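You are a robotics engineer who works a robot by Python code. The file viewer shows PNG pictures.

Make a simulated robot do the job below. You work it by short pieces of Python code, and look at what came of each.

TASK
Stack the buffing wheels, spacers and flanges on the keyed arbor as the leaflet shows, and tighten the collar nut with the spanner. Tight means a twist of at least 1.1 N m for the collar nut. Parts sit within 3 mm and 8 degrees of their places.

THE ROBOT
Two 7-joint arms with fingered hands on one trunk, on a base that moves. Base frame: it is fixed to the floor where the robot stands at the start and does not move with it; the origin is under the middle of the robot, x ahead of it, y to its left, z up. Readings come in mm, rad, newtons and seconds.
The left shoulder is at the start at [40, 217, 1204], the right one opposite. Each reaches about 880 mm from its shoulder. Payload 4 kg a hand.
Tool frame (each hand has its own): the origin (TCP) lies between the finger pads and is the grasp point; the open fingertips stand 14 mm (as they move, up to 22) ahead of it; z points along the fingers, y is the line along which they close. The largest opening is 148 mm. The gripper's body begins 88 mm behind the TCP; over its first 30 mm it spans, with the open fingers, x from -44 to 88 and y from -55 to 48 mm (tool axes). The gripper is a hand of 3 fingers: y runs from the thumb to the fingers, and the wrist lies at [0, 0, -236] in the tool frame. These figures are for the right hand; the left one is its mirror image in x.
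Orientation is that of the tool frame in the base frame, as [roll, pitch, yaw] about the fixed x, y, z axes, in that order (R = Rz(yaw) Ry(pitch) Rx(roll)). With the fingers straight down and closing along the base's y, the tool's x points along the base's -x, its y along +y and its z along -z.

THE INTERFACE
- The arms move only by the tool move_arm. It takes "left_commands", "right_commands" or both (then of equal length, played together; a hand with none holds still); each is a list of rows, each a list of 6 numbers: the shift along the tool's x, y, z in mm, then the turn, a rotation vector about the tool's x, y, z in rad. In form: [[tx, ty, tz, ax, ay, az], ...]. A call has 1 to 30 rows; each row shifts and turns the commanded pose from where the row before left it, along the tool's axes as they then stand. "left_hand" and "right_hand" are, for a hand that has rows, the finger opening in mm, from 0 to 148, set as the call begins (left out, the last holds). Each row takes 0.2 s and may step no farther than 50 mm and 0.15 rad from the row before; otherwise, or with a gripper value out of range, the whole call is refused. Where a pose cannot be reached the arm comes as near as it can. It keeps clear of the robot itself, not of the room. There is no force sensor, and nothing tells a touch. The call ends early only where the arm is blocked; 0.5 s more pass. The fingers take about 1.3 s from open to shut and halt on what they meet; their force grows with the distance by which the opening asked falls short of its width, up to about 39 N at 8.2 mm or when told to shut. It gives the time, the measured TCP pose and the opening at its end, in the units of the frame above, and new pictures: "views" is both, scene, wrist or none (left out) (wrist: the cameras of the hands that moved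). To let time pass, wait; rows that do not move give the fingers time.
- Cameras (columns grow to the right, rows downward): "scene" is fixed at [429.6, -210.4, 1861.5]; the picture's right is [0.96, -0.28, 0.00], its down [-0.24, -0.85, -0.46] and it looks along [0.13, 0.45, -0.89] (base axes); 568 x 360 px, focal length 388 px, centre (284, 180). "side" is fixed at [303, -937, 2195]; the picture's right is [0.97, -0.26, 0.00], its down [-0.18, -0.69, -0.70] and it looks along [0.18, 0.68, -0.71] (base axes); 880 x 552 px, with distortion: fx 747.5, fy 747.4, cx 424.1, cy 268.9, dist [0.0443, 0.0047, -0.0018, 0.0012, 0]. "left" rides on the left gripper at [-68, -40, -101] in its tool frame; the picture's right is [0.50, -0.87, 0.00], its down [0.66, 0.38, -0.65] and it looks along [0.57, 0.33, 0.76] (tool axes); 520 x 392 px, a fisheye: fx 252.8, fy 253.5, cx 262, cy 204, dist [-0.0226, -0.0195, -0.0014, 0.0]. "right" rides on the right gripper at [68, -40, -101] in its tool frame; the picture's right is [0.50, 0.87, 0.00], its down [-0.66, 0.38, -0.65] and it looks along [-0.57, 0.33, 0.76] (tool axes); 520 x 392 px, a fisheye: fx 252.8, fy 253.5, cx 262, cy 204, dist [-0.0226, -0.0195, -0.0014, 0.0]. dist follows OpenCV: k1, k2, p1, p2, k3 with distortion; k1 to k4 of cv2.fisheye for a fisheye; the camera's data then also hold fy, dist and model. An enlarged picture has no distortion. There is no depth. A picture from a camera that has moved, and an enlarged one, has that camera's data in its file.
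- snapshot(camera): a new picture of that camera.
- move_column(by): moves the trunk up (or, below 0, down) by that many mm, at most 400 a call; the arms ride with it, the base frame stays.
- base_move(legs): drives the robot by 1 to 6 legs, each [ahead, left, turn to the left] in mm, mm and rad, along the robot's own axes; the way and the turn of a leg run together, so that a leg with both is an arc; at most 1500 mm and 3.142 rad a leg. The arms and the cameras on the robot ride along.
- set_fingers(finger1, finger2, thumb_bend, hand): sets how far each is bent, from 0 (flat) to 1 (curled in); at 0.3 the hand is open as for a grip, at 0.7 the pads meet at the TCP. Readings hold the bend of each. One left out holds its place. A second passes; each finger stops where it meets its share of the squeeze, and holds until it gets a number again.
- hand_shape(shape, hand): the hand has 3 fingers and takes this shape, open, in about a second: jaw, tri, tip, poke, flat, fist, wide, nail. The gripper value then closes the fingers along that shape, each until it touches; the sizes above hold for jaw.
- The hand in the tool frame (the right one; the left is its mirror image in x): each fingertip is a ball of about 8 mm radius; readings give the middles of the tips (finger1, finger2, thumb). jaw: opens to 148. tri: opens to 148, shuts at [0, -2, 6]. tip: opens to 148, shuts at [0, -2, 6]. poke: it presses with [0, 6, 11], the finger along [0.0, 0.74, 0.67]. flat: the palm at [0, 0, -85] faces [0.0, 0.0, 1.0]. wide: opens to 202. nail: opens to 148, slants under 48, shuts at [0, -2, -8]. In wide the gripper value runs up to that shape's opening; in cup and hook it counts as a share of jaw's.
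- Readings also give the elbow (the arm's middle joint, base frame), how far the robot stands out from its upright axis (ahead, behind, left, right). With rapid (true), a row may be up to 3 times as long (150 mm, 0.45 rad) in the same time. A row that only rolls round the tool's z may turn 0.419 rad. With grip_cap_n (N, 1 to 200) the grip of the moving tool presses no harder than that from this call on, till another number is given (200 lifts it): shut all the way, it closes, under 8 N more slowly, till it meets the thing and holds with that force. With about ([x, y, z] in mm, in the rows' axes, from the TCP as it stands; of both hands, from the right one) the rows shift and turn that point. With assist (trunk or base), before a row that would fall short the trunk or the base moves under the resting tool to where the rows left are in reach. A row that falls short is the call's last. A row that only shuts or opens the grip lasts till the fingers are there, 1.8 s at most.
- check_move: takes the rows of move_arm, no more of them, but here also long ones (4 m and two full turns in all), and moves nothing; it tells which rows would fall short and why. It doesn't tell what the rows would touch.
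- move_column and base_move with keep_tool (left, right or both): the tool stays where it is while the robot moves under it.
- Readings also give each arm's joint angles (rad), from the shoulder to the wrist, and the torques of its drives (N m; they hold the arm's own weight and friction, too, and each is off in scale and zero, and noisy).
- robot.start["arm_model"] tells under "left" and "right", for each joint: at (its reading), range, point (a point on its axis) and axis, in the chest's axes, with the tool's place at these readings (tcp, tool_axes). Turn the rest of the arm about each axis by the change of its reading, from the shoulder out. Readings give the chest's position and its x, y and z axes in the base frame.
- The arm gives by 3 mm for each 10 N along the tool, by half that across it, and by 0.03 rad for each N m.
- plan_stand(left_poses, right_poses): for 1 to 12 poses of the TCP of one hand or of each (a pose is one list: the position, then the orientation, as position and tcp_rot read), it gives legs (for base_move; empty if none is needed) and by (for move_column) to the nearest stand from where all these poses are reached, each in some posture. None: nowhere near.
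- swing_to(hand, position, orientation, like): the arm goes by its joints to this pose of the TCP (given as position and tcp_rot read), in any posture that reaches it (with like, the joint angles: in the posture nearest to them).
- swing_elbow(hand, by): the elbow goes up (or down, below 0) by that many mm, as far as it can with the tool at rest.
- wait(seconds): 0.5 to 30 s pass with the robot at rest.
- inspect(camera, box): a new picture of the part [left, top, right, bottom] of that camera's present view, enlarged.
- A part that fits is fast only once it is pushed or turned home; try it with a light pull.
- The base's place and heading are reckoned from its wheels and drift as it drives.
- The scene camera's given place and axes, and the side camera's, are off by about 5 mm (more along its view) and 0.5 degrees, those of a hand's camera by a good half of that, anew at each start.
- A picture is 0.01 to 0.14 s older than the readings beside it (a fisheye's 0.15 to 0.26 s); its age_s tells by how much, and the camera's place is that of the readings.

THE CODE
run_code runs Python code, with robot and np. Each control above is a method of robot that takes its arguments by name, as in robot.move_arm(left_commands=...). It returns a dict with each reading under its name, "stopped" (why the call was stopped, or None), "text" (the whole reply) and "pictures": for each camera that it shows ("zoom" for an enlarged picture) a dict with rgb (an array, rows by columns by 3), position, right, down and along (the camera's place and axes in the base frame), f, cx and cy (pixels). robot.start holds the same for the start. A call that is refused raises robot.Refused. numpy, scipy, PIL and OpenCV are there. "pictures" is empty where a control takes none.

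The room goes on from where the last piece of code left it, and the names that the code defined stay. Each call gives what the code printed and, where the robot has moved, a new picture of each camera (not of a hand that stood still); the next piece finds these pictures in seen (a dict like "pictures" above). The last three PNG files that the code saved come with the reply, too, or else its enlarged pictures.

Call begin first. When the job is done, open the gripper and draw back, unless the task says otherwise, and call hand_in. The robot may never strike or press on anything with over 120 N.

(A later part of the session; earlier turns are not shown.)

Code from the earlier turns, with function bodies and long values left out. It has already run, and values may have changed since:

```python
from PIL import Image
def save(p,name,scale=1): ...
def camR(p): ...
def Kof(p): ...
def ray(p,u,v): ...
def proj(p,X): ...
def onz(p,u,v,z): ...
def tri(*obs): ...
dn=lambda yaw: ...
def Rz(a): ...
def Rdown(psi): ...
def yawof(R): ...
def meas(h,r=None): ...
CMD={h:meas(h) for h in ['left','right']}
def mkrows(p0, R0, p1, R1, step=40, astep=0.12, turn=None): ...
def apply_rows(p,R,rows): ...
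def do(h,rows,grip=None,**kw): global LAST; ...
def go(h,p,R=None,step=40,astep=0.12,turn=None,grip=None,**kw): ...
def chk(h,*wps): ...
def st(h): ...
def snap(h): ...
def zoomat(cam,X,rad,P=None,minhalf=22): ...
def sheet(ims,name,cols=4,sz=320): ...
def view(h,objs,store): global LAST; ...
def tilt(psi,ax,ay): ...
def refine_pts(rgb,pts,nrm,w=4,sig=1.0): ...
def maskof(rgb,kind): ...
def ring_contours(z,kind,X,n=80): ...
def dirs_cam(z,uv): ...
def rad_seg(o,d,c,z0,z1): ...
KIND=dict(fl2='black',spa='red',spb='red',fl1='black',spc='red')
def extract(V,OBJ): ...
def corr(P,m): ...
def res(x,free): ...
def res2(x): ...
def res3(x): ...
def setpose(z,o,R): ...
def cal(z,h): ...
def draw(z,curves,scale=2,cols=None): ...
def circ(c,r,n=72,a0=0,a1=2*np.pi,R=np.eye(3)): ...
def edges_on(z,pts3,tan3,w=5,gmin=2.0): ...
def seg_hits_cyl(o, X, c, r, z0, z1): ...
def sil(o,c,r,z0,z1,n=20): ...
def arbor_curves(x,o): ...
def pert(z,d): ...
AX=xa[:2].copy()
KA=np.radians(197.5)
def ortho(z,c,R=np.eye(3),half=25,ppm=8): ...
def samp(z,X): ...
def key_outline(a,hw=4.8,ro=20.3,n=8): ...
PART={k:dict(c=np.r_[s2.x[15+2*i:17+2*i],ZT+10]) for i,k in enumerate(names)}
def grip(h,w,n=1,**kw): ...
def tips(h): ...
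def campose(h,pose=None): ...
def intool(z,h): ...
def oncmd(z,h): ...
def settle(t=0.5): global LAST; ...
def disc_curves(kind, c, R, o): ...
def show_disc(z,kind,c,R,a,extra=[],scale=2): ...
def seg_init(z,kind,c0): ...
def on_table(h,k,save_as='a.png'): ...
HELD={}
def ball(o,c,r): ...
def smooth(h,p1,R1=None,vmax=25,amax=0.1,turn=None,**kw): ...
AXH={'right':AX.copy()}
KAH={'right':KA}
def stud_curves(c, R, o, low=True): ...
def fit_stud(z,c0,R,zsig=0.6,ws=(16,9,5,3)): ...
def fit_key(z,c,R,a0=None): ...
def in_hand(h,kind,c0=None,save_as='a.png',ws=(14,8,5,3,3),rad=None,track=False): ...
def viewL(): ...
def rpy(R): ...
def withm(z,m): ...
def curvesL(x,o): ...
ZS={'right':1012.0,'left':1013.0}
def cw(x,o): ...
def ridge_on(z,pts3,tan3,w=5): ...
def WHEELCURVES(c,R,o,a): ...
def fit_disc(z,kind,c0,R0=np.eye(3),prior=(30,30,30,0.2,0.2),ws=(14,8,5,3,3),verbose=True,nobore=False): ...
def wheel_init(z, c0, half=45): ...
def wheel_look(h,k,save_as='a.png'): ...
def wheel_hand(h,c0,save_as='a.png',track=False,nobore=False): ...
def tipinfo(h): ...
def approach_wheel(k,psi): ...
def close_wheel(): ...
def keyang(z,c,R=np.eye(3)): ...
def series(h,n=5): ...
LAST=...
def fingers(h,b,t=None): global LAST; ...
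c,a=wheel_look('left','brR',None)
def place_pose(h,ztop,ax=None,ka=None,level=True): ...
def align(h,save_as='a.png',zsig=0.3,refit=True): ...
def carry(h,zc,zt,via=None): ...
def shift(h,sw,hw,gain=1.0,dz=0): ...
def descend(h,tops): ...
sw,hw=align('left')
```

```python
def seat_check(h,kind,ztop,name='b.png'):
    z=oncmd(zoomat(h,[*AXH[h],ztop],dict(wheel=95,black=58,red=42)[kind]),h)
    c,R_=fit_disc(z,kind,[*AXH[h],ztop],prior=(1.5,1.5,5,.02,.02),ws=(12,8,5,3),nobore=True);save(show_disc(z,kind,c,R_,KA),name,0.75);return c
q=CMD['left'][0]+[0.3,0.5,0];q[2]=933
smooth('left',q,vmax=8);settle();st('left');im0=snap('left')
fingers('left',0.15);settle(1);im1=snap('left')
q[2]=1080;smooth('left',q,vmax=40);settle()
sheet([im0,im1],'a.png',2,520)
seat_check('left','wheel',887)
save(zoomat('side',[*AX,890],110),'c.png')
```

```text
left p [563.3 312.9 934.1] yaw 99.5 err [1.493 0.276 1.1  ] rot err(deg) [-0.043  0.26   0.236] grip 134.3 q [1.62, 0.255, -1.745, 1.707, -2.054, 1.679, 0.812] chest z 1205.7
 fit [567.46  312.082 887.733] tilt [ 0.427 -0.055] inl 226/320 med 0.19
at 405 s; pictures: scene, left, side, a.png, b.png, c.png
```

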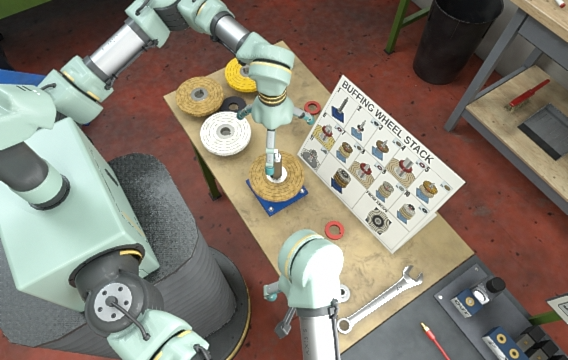

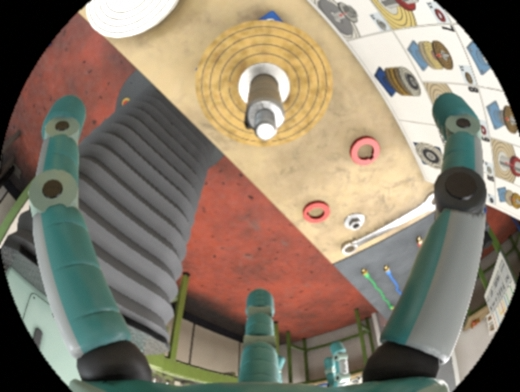

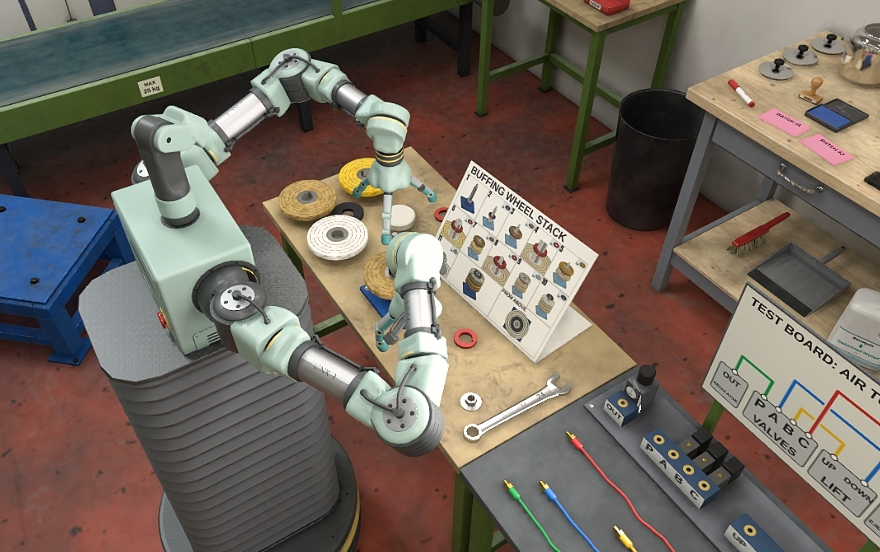

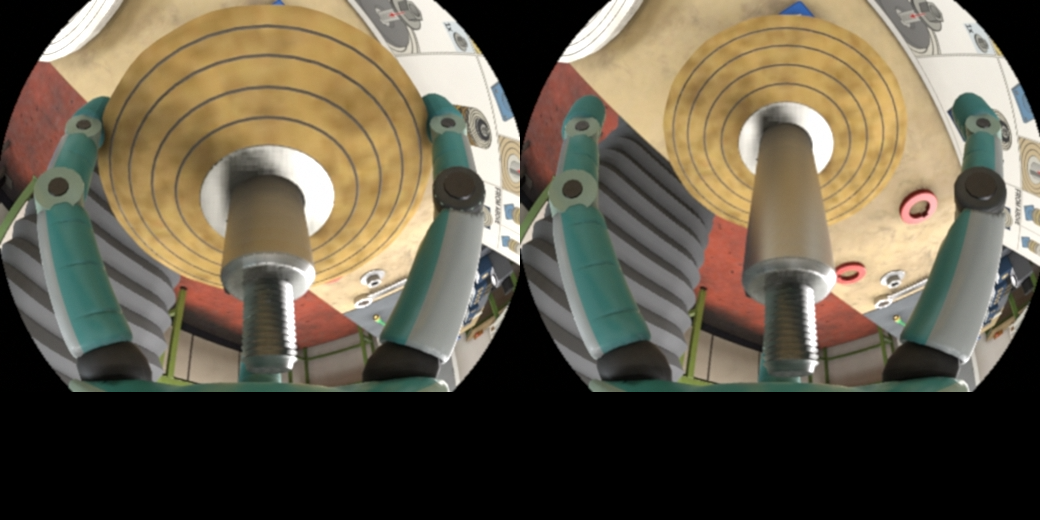

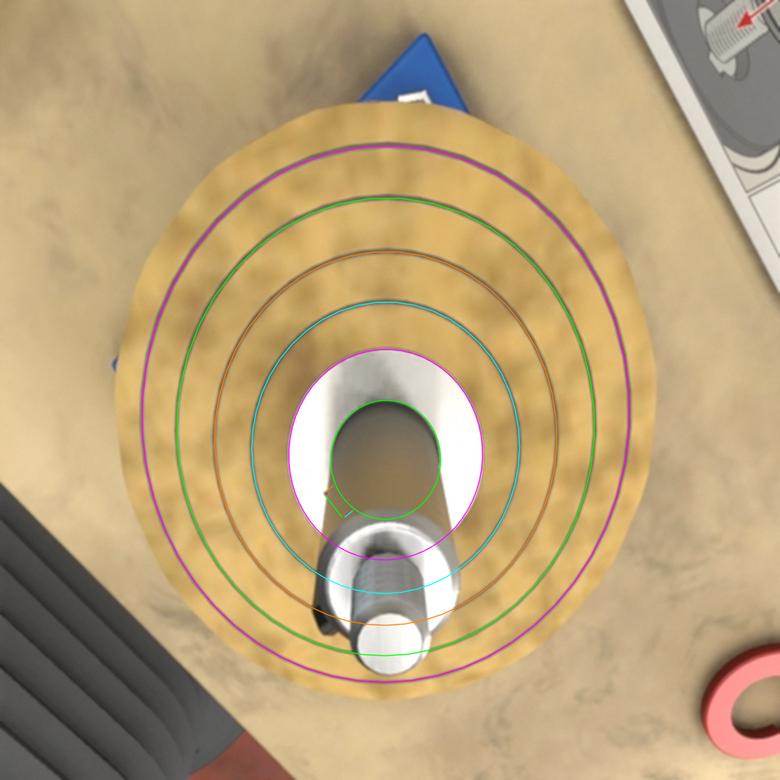

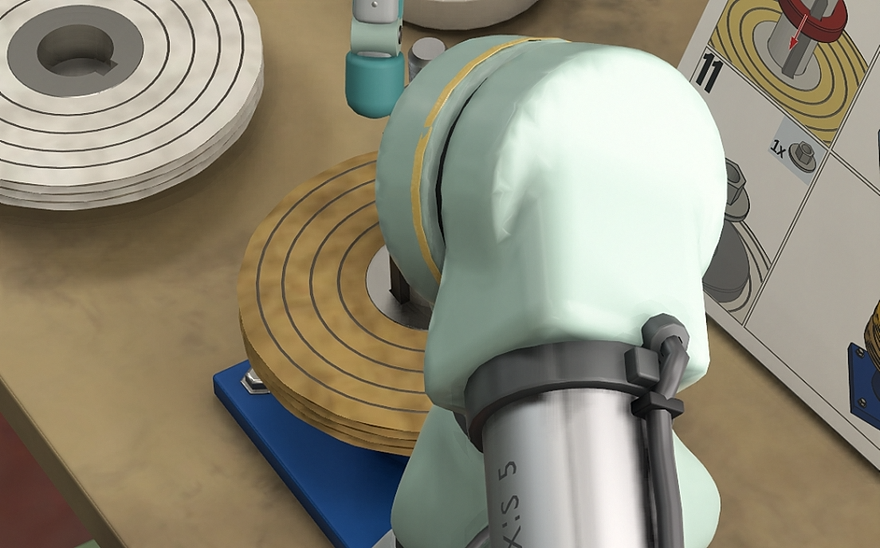

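```python
smooth('left',[540,700,1080],np.radians(100),vmax=45)
def approach_ring(h,k,psi,opening,zs=(816,815,814.2,813.5,812.8)):
    kind=KIND[k];c=PART[k]['c']
    smooth(h,[c[0],c[1],850],psi,vmax=35,grip=opening);settle()
    c,a=on_table(h,k)
    for i in range(3):
        smooth(h,[c[0],c[1],c[2]+20],vmax=15);settle();c0=c.copy();c,a=on_table(h,k)
        if np.linalg.norm(c-c0)<2.5: break
    else: raise RuntimeError('keeps moving')
    last=None
    for z_ in zs:
        smooth(h,[c[0],c[1],z_+c[2]-807.8],vmax=5);settle()
        in_hand(h,kind,c0=[0,0,max(z_-807.8,6) if last is None else last],save_as='b.png',ws=(10,6,4,3));zz=HELD[h]['c'][2];print('  cmd',z_,'meas',LAST[h+'_position'][2],'top in hand %.2f'%zz)
        if last is not None and last-zz<0.25: break
        last=zz
c=PART['spb']['c']
print(chk('right',([c[0],c[1],1000],np.radians(0)),([c[0],c[1],812],np.radians(0))).split('\n')[0])
smooth('right',[c[0],c[1],1000],0.0,vmax=40)
approach_ring('right','spb',0.0,68)
```

```text
every row is in reach
 fit [574.121  20.99  807.625] tilt [-0.343  0.002] inl 136/140 med 0.13
spb moved [ 0.48  -0.309 -0.775] key 157.4 (was 157.3) score 0.90
 fit [574.409  21.412 807.46 ] tilt [-0.366 -0.007] inl 130/140 med 0.17
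spb moved [ 0.288  0.422 -0.165] key 157.4 (was 157.4) score 0.90
 fit [0.37  0.117 8.123] tilt [-0.361 -0.151] inl 124/140 med 0.20
 key in hand 157.3 score 0.91
  cmd 816 meas 815.4 top in hand 8.12
 fit [-0.102  0.378  6.904] tilt [-0.332 -0.154] inl 122/140 med 0.18
 key in hand 157.4 score 0.91
  cmd 815 meas 815.2 top in hand 6.90
 fit [-0.043  0.403  6.959] tilt [-0.317 -0.15 ] inl 121/140 med 0.19
 key in hand 157.4 score 0.91
  cmd 814.2 meas 815.3 top in hand 6.96
at 418 s; pictures: scene, right, left, side, a.png, b.png
```

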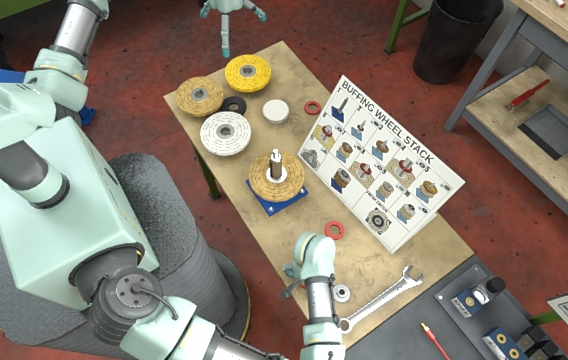

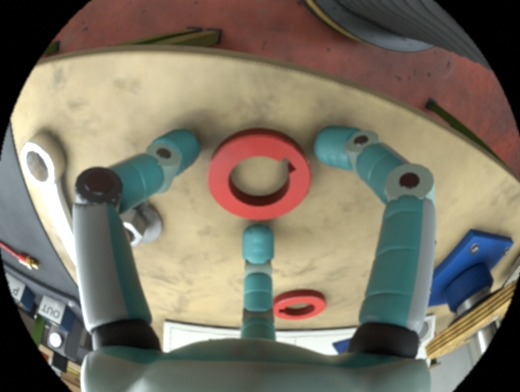

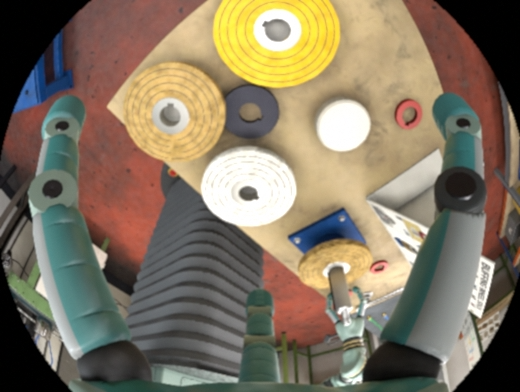

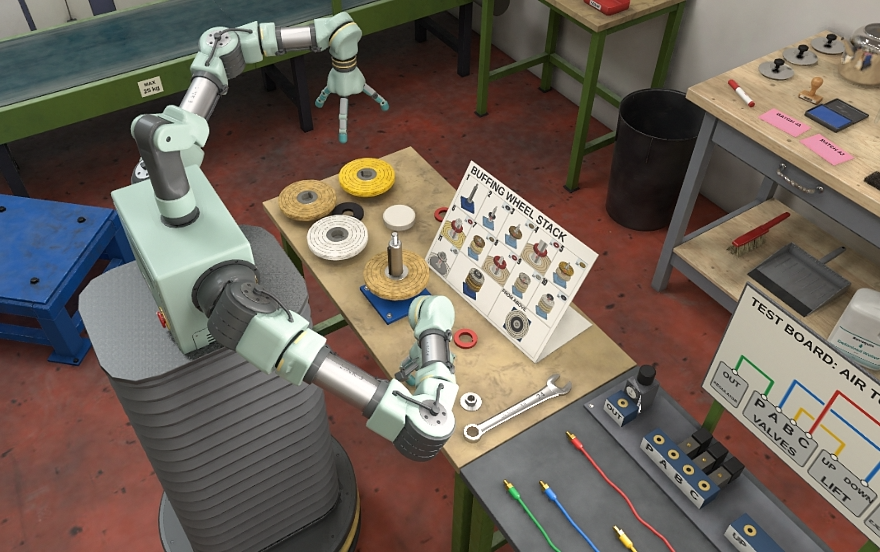

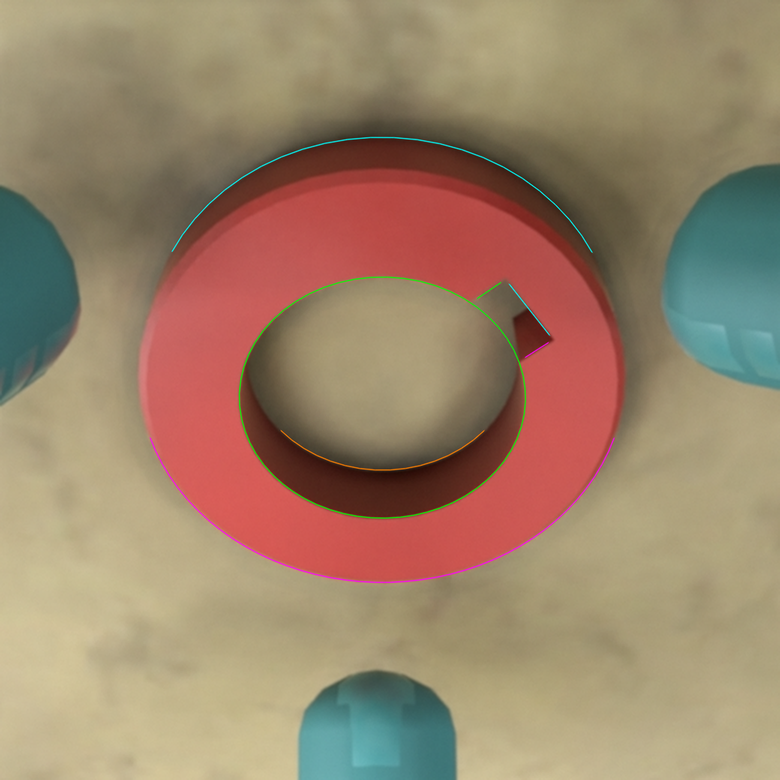

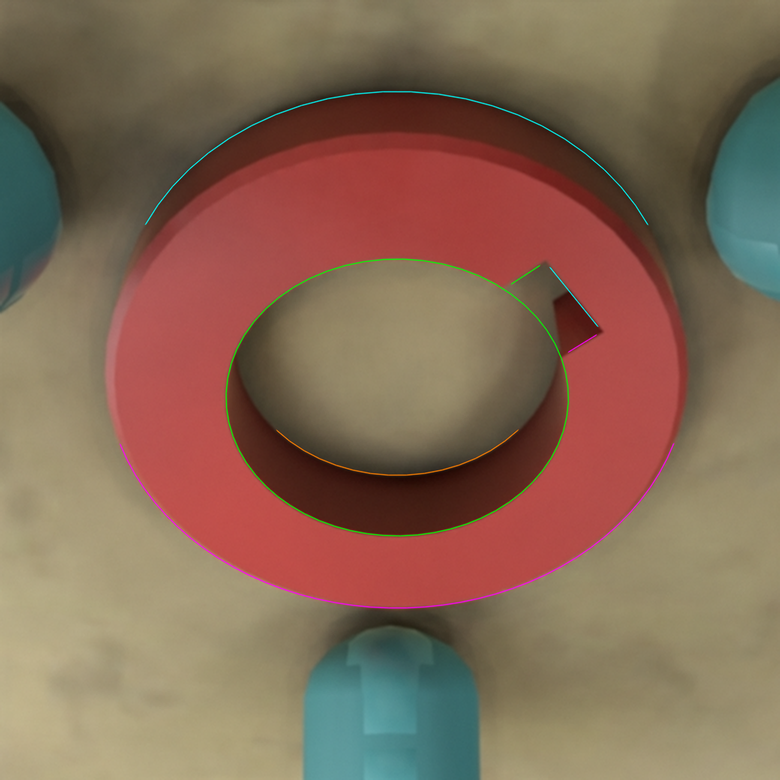

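```python
def close_ring(h,kind,ws):
    for w in ws:
        grip(h,w,2);settle();print(w,end='');tipinfo(h)
    in_hand(h,kind,c0=HELD[h]['c'],save_as='b.png',ws=(10,6,4,3))
    smooth(h,CMD[h][0]+[0,0,6],vmax=3)
    for i in range(2):
        settle(2.5);tipinfo(h);in_hand(h,kind,c0=HELD[h]['c'],save_as='c.png',ws=(10,6,4,3))
smooth('right',CMD['right'][0]+[0,0,0.6],vmax=3)
close_ring('right','red',(58,53,49,45))
```

```text
58 grip 57.8 r [36.547 36.838 37.602] z [6.1 5.8 6.7] tcp [573.6, 19.2, 815.5]
53 grip 53.9 r [34.351 33.408 33.602] z [4.7 5.4 5.3] tcp [573.6, 19.3, 815.4]
49 grip 53.5 r [32.674 31.679 32.4  ] z [4.6 4.9 4. ] tcp [573.6, 19.2, 815.1]
45 grip 53.5 r [32.674 32.368 32.6  ] z [4.6 4.9 4.5] tcp [573.6, 19.2, 815.2]
 fit [-0.684 -0.092  5.993] tilt [-0.474  0.111] inl 119/140 med 0.20
 key in hand 154.2 score 0.90
 grip 53.5 r [31.546 32.709 32.6  ] z [5.6 4.6 4.5] tcp [574.2, 19.0, 821.3]
 fit [-0.828 -0.036  5.874] tilt [-0.543  0.056] inl 129/140 med 0.13
 key in hand 153.5 score 0.90
 grip 53.2 r [32.374 31.43  32.6  ] z [4.7 4.  4.5] tcp [574.2, 19.0, 821.3]
 fit [-0.607 -0.125  5.886] tilt [-0.491  0.005] inl 127/140 med 0.12
 key in hand 154.0 score 0.89
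at 430 s; pictures: scene, right, side, b.png, c.png
```

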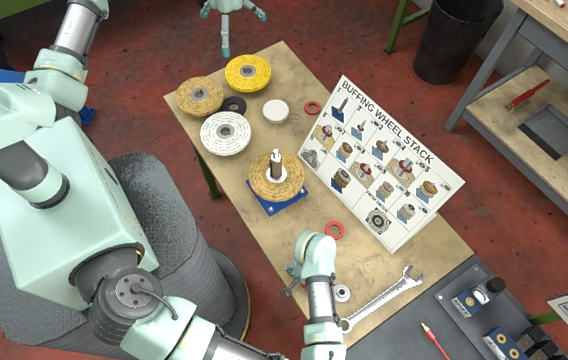

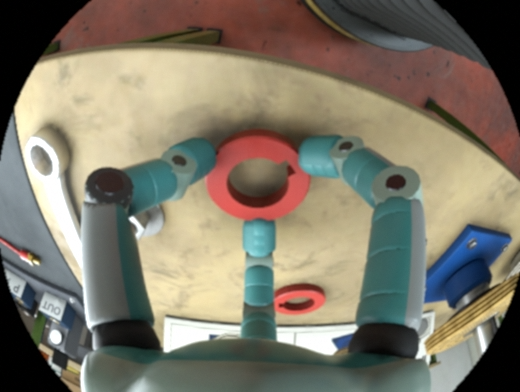

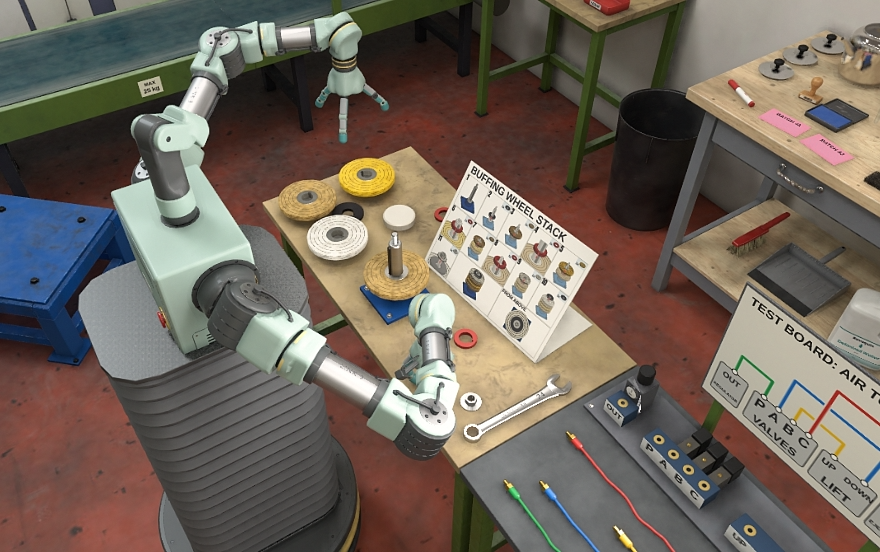

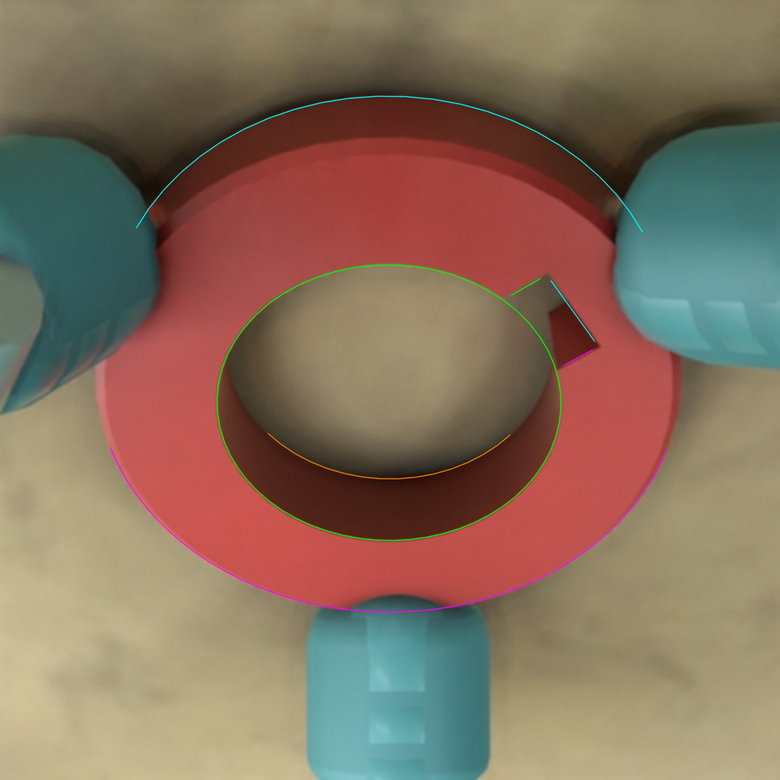

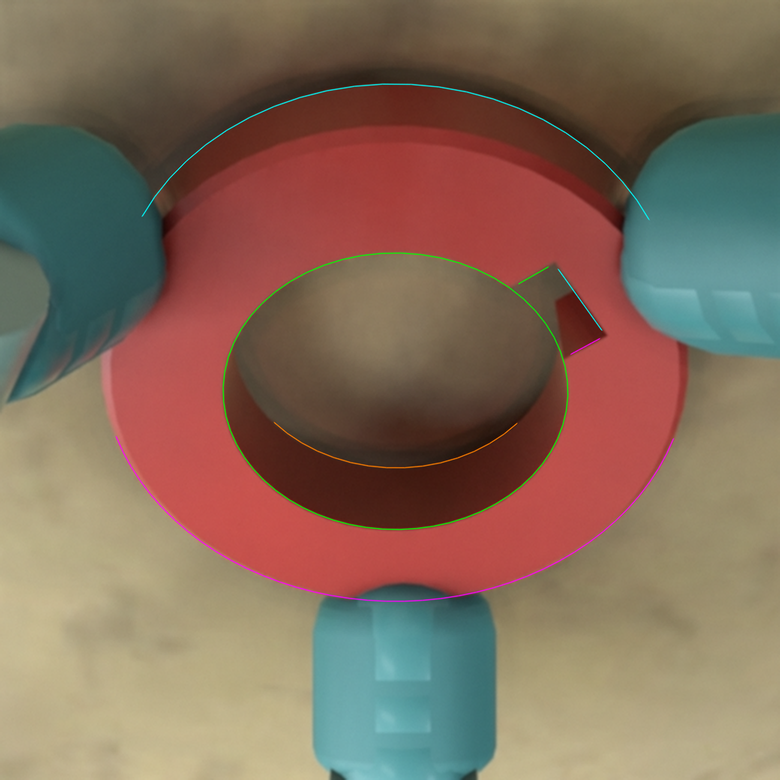

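```python
sw,hw=carry('right',1042,997)
```

```text
every row is in reach 43.5104189611097
right p [ 565.7  310.6 1003.5] yaw 43.6 err [-0.83   0.276  0.614] rot err(deg) [ 0.185 -0.062  0.068] grip 53.2 q [1.538, 0.213, -1.407, 1.674, -2.334, 2.142, 1.817] chest z 1204.0
 fit [-0.757 -0.121  5.827] tilt [-0.482  0.097] inl 113/140 med 0.17
 key in hand 153.8 score 1.00
 stud [ 567.986  311.517 1011.685] inl 64/64 bore top [567.167 310.773 997.028] offset [0.82  0.745] key 197.4 tilt [-0.261  0.417]
at 438 s; pictures: scene, right, side, a.png
```

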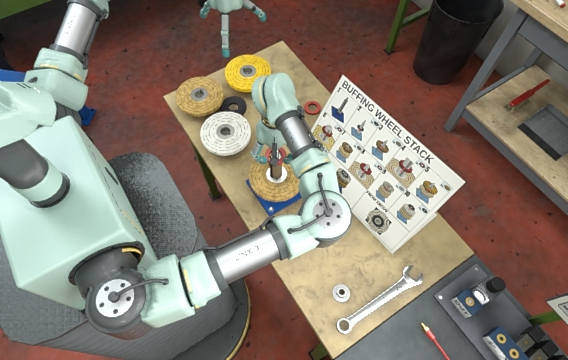

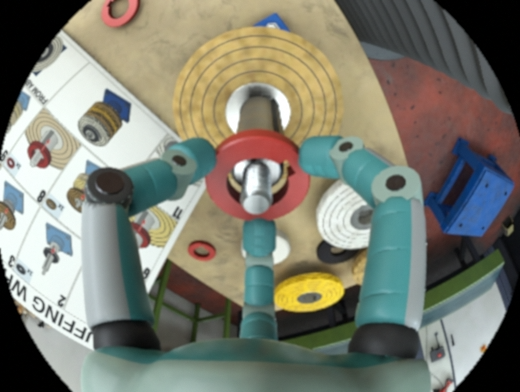

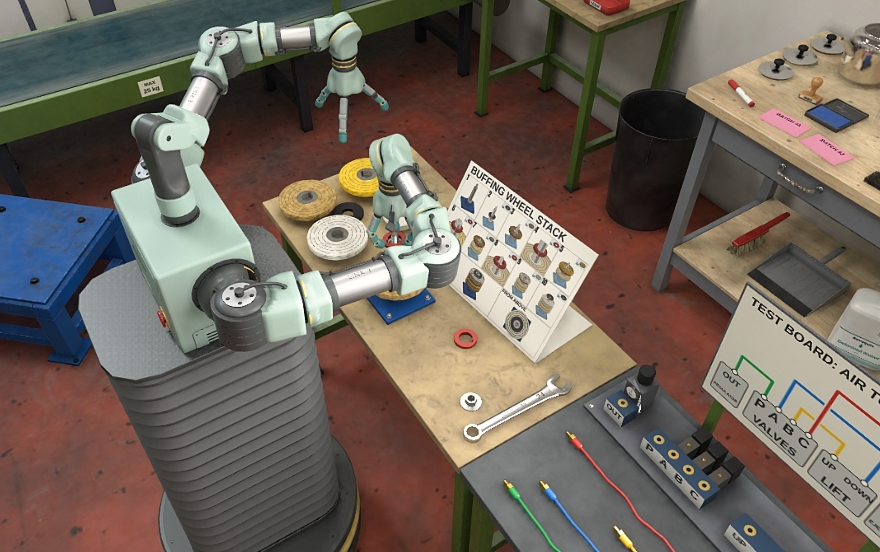

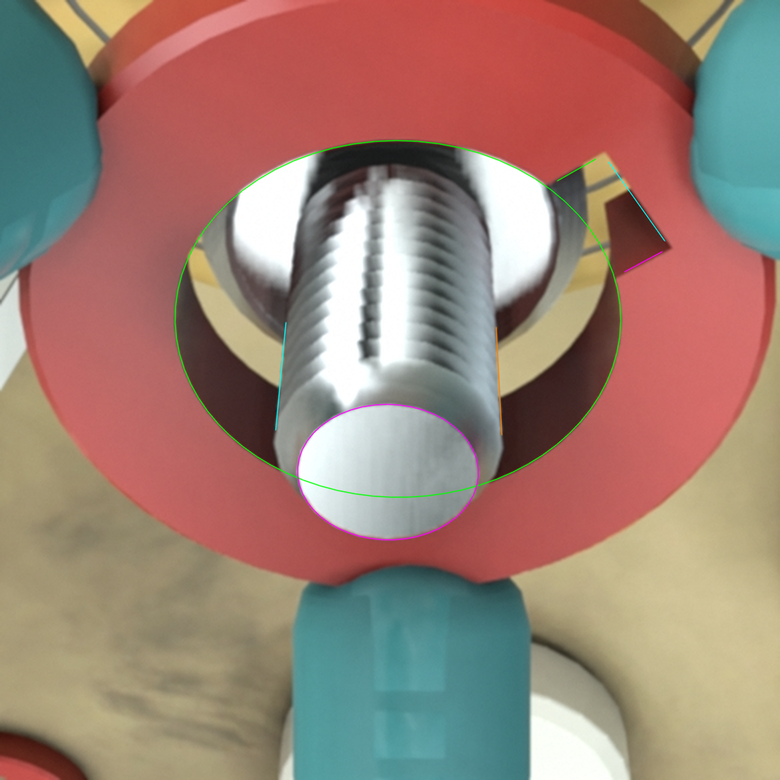

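```python
shift('right',sw,hw,dz=-1.5);sw,hw=align('right')
assert np.linalg.norm((sw-hw)[:2])<1.0
shift('right',sw,hw,0.7)
ok=descend('right',(988,981,968))
```

```text
fit [-0.775 -0.105  5.882] tilt [-0.501  0.049] inl 107/140 med 0.19
 key in hand 153.8 score 1.00
 stud [ 568.042  311.731 1011.683] inl 61/64 bore top [568.011 311.522 995.477] offset [0.031 0.21 ] key 197.3 tilt [-0.309  0.397]
right p [566.4 311.6 994.7] yaw 43.6 err [-0.971  0.385  0.818] rot err(deg) [ 0.224 -0.103  0.069] grip 53.2 q [1.522, 0.215, -1.412, 1.672, -2.342, 2.126, 1.82] chest z 1204.0
 fit [-0.829 -0.055  5.866] tilt [-0.417  0.034] inl 100/140 med 0.15
 key in hand 153.7 score 1.00
 stud [ 567.65   311.567 1011.749] inl 45/64 bore top [568.032 311.759 987.972] offset [-0.382 -0.191] key 197.2 tilt [-0.263  0.325]
right p [566.3 310.3 988.5] yaw 43.5 err [-1.071 -0.915  1.634] rot err(deg) [ 0.266 -0.064  0.011] grip 53.1 q [1.508, 0.213, -1.417, 1.672, -2.351, 2.117, 1.826] chest z 1204.0
 fit [-0.977 -0.269  5.813] tilt [-0.357  0.258] inl 101/140 med 0.17
 key in hand 153.0 score 1.00
 stud [ 567.595  311.472 1011.722] inl 51/64 bore top [568.273 311.675 981.065] offset [-0.678 -0.203] key 196.5 tilt [-0.059  0.437]
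right p [566.1 310.6 974.8] yaw 43.6 err [-1.271 -0.615  0.987] rot err(deg) [ 0.224 -0.103  0.069] grip 53.1 q [1.485, 0.215, -1.428, 1.676, -2.363, 2.1, 1.833] chest z 1204.0
 fit [-1.013 -0.281  6.001] tilt [-0.089  0.106] inl 79/140 med 0.30
 key in hand 153.1 score 1.00
 stud [ 567.495  310.916 1011.785] inl 31/64 bore top [568.294 311.7   967.85 ] offset [-0.799 -0.784] key 196.7 tilt [0.016 0.137]
at 446 s; pictures: scene, right, side, a.png
```

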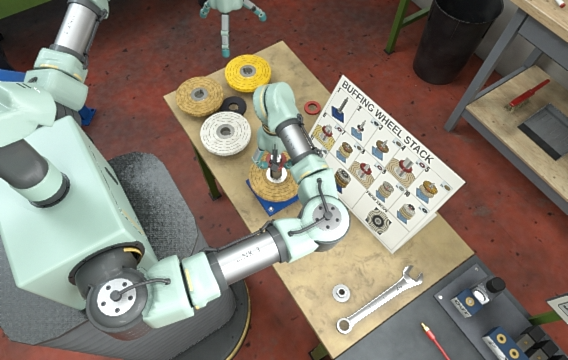

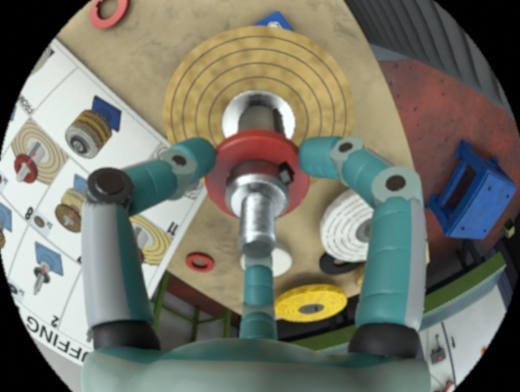

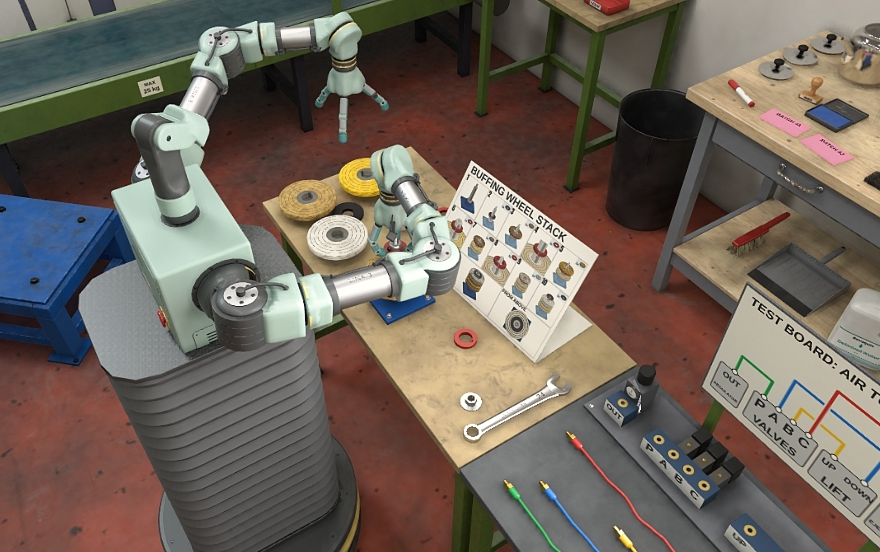

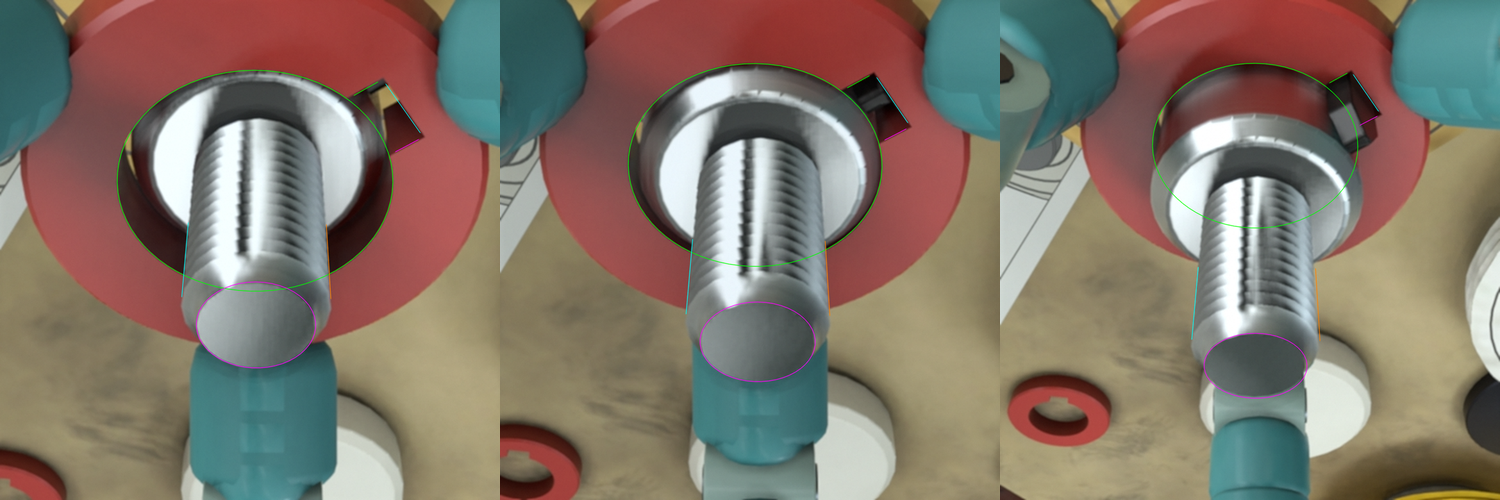

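```python
q=CMD['right'][0]+[-0.5,-0.3,0];q[2]=931.5
smooth('right',q,vmax=8);settle();st('right');im0=snap('right')
grip('right',72,3);settle(1);im1=snap('right')
q[2]=1075;smooth('right',q,vmax=40);settle()
sheet([im0,im1],'a.png',2,520)
seat_check('right','red',896.5)
smooth('right',[560,60,1075],vmax=45)
smooth('right',[520,-60,1075],0.3,vmax=45)
save(zoomat('side',[*AX,910],110),'c.png')
```

```text
right p [566.2 312.1 933.3] yaw 43.5 err [-0.671  1.185  1.8  ] rot err(deg) [ 0.182 -0.143 -0.046] grip 53.3 q [1.408, 0.218, -1.457, 1.67, -2.409, 2.037, 1.857] chest z 1205.7
 fit [567.633 311.075 900.338] tilt [ 0.152 -0.091] inl 38/140 med 0.64
at 458 s; pictures: scene, right, side, a.png, b.png, c.png
```

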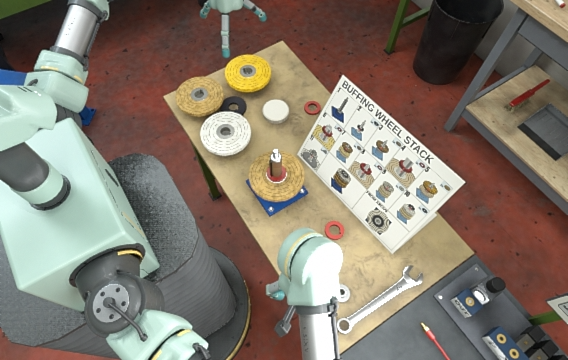

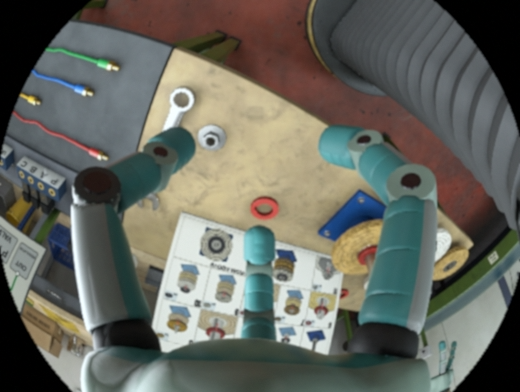

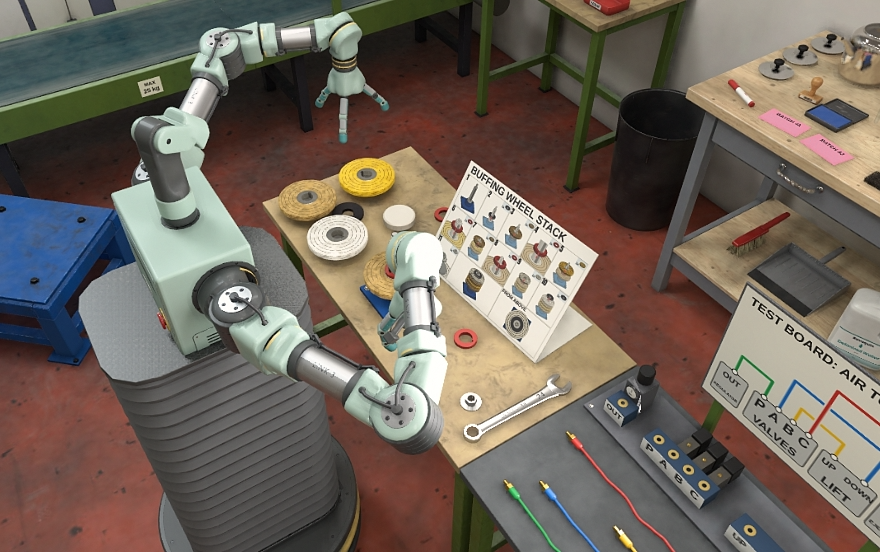

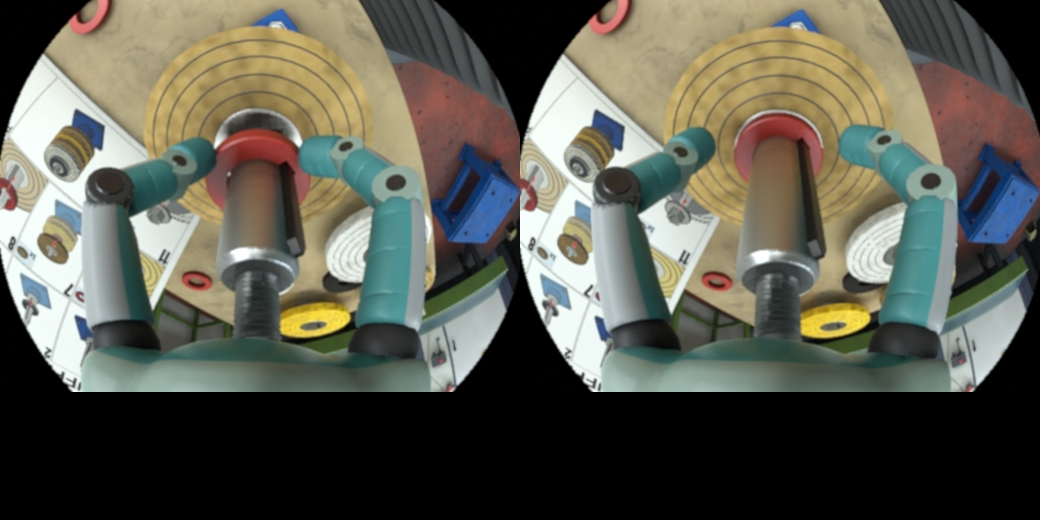

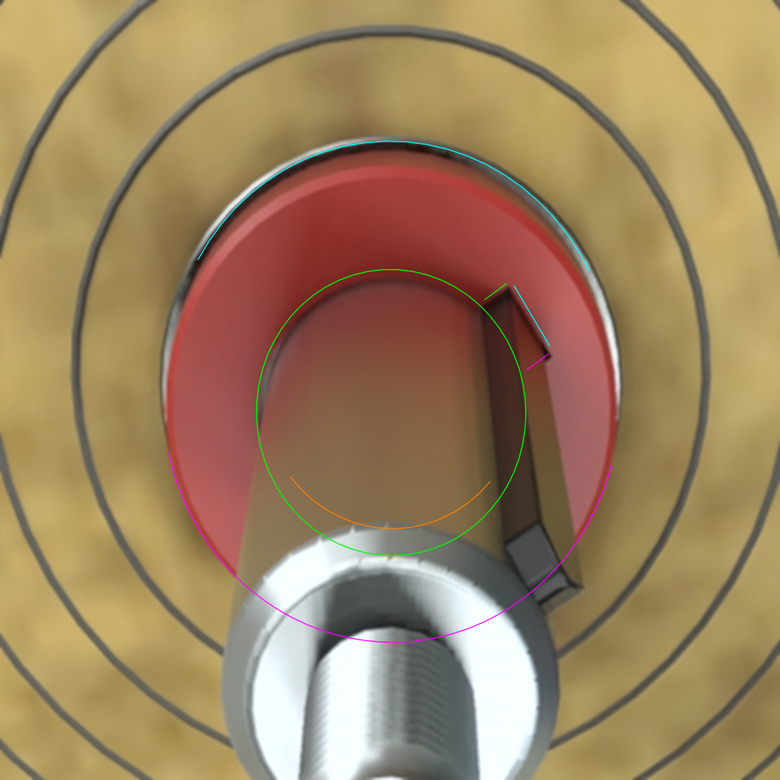

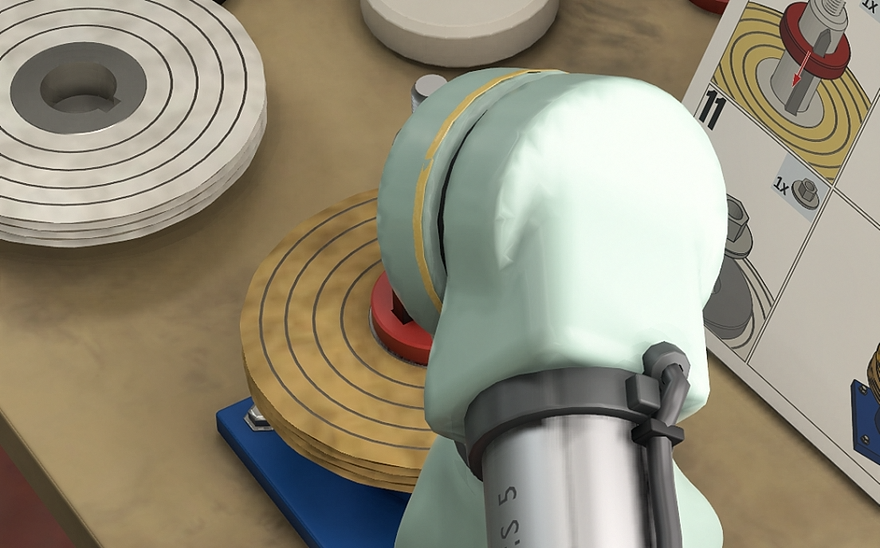

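```python
def pick_wheel(k,psi):
    h='left';c=PART[k]['c']
    t=chk(h,([c[0],c[1],1000],psi),([c[0],c[1],830],psi));assert t.startswith('every'),t
    smooth(h,[c[0],c[1],1000],psi,vmax=45,amax=0.18)
    smooth(h,[c[0],c[1],c[2]+45],vmax=35);settle();c,a=wheel_look(h,k,None)
    for i in range(3):
        smooth(h,[c[0],c[1],c[2]+16],vmax=20);settle();c0=c.copy();c,a=wheel_look(h,k,None)
        if np.linalg.norm(c-c0)<2.5: break
    else: raise RuntimeError('keeps moving')
    smooth(h,[c[0],c[1],c[2]-11],vmax=8);settle();st(h)
    c0=c.copy();c,a=wheel_look(h,k,None);assert np.linalg.norm(c-c0)<3
    fingers(h,0.22);settle();tipinfo(h)
    fingers(h,0.33);settle();tipinfo(h)
    wheel_hand(h,[0,-3,-11],'b.png')
    smooth(h,CMD[h][0]+[0,0,7],vmax=3)
    for i in range(2):
        settle(2);tipinfo(h);wheel_hand(h,HELD[h]['c'],'c.png')
pick_wheel('yel',np.radians(108))
```

```text
fit [583.96  756.59  843.332] tilt [ 0.354 -0.074] inl 317/320 med 0.20
yel moved [-0.527 -2.557 -1.729] key 132.7 (was 132.1) score 0.91
 fit [583.151 756.851 842.772] tilt [0.373 0.017] inl 303/320 med 0.23
yel moved [-0.808  0.261 -0.559] key 132.7 (was 132.7) score 0.93
left p [585.3 757.2 833.5] yaw 107.9 err [2.149 0.349 1.728] rot err(deg) [-0.099 -0.068 -0.135] grip 156.5 q [1.431, 0.648, -1.84, 0.712, -1.803, 1.487, -0.363] chest z 1200.5
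 fit [583.862 756.913 842.656] tilt [0.326 0.047] inl 287/320 med 0.23
yel moved [ 0.711  0.062 -0.117] key 132.7 (was 132.7) score 0.88
 grip 143.6 r [93.808 92.009 91.001] z [0.6 1.1 2.5] tcp [585.2, 757.4, 833.6]
 grip 137.6 r [85.013 82.391 90.9  ] z [3.6 3.5 0.6] tcp [583.9, 757.7, 832.9]
 fit [ -0.374  -4.108 -10.676] tilt [-0.341  0.214] inl 290/320 med 0.23
 key in hand 25.1 score 0.85 hub [ -0.335  -4.092 -10.957]
 grip 137.4 r [84.379 84.1   90.9  ] z [4.6 2.2 0.6] tcp [583.4, 756.7, 839.3]
 fit [  0.107  -4.185 -10.448] tilt [-0.423  0.552] inl 296/320 med 0.23
 key in hand 25.3 score 0.84 hub [  0.155  -4.17  -10.677]
 grip 137.4 r [84.379 84.1   90.9  ] z [4.6 2.2 0.6] tcp [583.4, 756.7, 839.3]
 fit [  0.087  -4.205 -10.452] tilt [-0.394  0.54 ] inl 287/320 med 0.23
 key in hand 25.3 score 0.86 hub [  0.128  -4.218 -10.776]
at 474 s; pictures: scene, left, side, b.png, c.png
```

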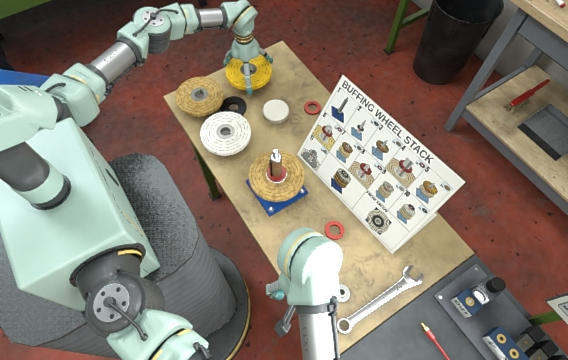

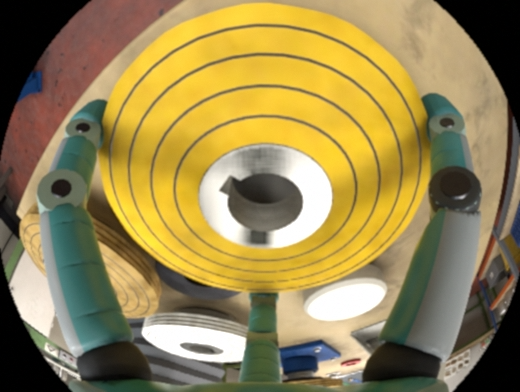

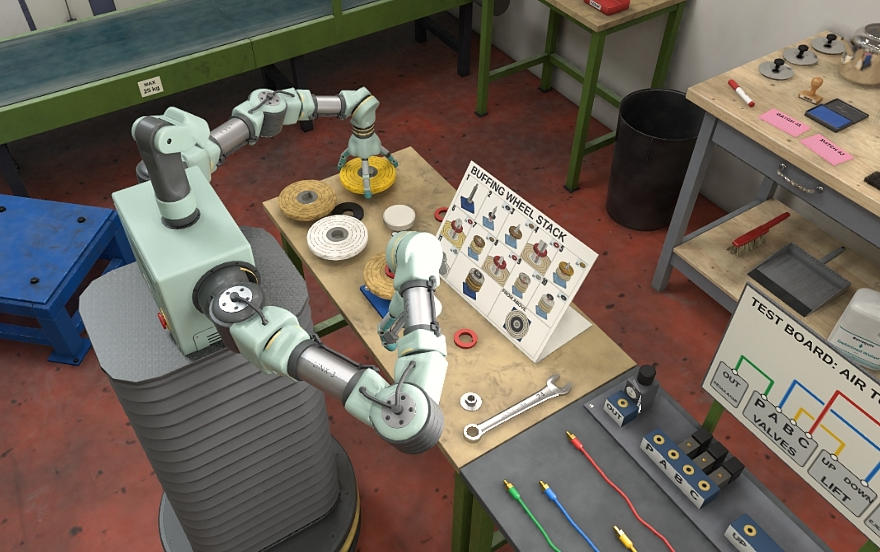

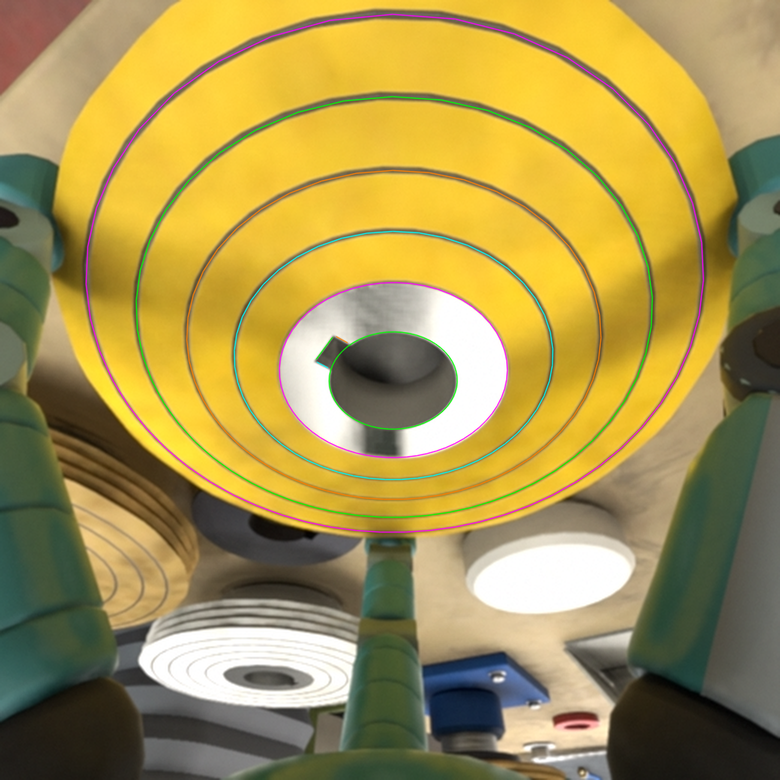

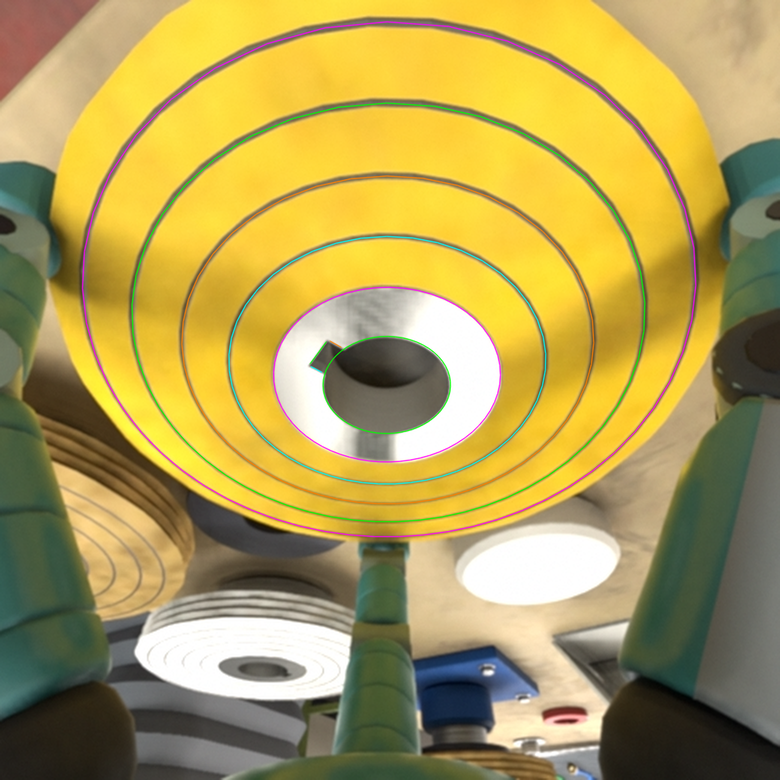

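```python
def carry(h,zc,zt,level=False,turn=None):
    p,R=place_pose(h,zc,level=level);q=CMD[h][0].copy();q[2]=p[2]
    y0=yawof(CMD[h][1])
    if turn is None: turn=(yawof(R)-y0+np.pi)%(2*np.pi)-np.pi
    t=chk(h,(q,CMD[h][1]),((p+q)/2,y0+turn/2),(p,R),(p-[0,0,zc-950],R));print(t.split('\n')[0],np.degrees(yawof(R)));assert t.startswith('every')
    smooth(h,q,vmax=35);smooth(h,p,R,vmax=35,amax=0.15,turn=turn);settle()
    H=HELD[h]
    if H['kind']=='wheel': wheel_hand(h,H['c'],None,track=True)
    else: in_hand(h,H['kind'],c0=H['c'],save_as=None,ws=(8,5,3,3),track=True)
    assert np.linalg.norm(HELD[h]['c']-H['c'])<2.5
    p,R=place_pose(h,zt,level=level);smooth(h,p,R,vmax=15);settle();st(h)
    return align(h)
AXH['left']=np.array([566.3,312.7]);ZS['left']=1012.5
sw,hw=carry('left',1055,1007)
shift('left',sw,hw,dz=-1.5);sw,hw=align('left')
```

```text
every row is in reach 172.1670238622554
 fit [ 0.835 -4.644 -9.964] tilt [-0.18   0.801] inl 287/320 med 0.23
 key in hand 25.5 score 1.00 hub [  0.898  -4.655 -10.241]
left p [565.5 309.5 999.6] yaw 172.2 err [0.818 1.293 2.537] rot err(deg) [ 0.137 -0.076  0.176] grip 136.8 q [1.676, 0.248, -1.604, 1.681, -2.07, 1.892, 1.967] chest z 1200.9
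 fit [ 0.853 -4.645 -9.945] tilt [-0.155  0.781] inl 297/320 med 0.23
 key in hand 25.4 score 1.00 hub [  0.916  -4.665 -10.241]
 stud [ 565.206  311.957 1012.215] inl 62/64 bore top [ 566.419  312.698 1007.23 ] offset [-1.213 -0.742] key 197.4 tilt [0.024 0.022]
 fit [ 0.853 -4.641 -9.938] tilt [-0.156  0.793] inl 294/320 med 0.22
 key in hand 25.5 score 1.00 hub [  0.922  -4.662 -10.224]
 stud [ 565.191  311.676 1012.328] inl 62/64 bore top [ 565.232  311.932 1005.659] offset [-0.042 -0.256] key 197.5 tilt [0.012 0.023]
at 486 s; pictures: scene, left, side, a.png
```

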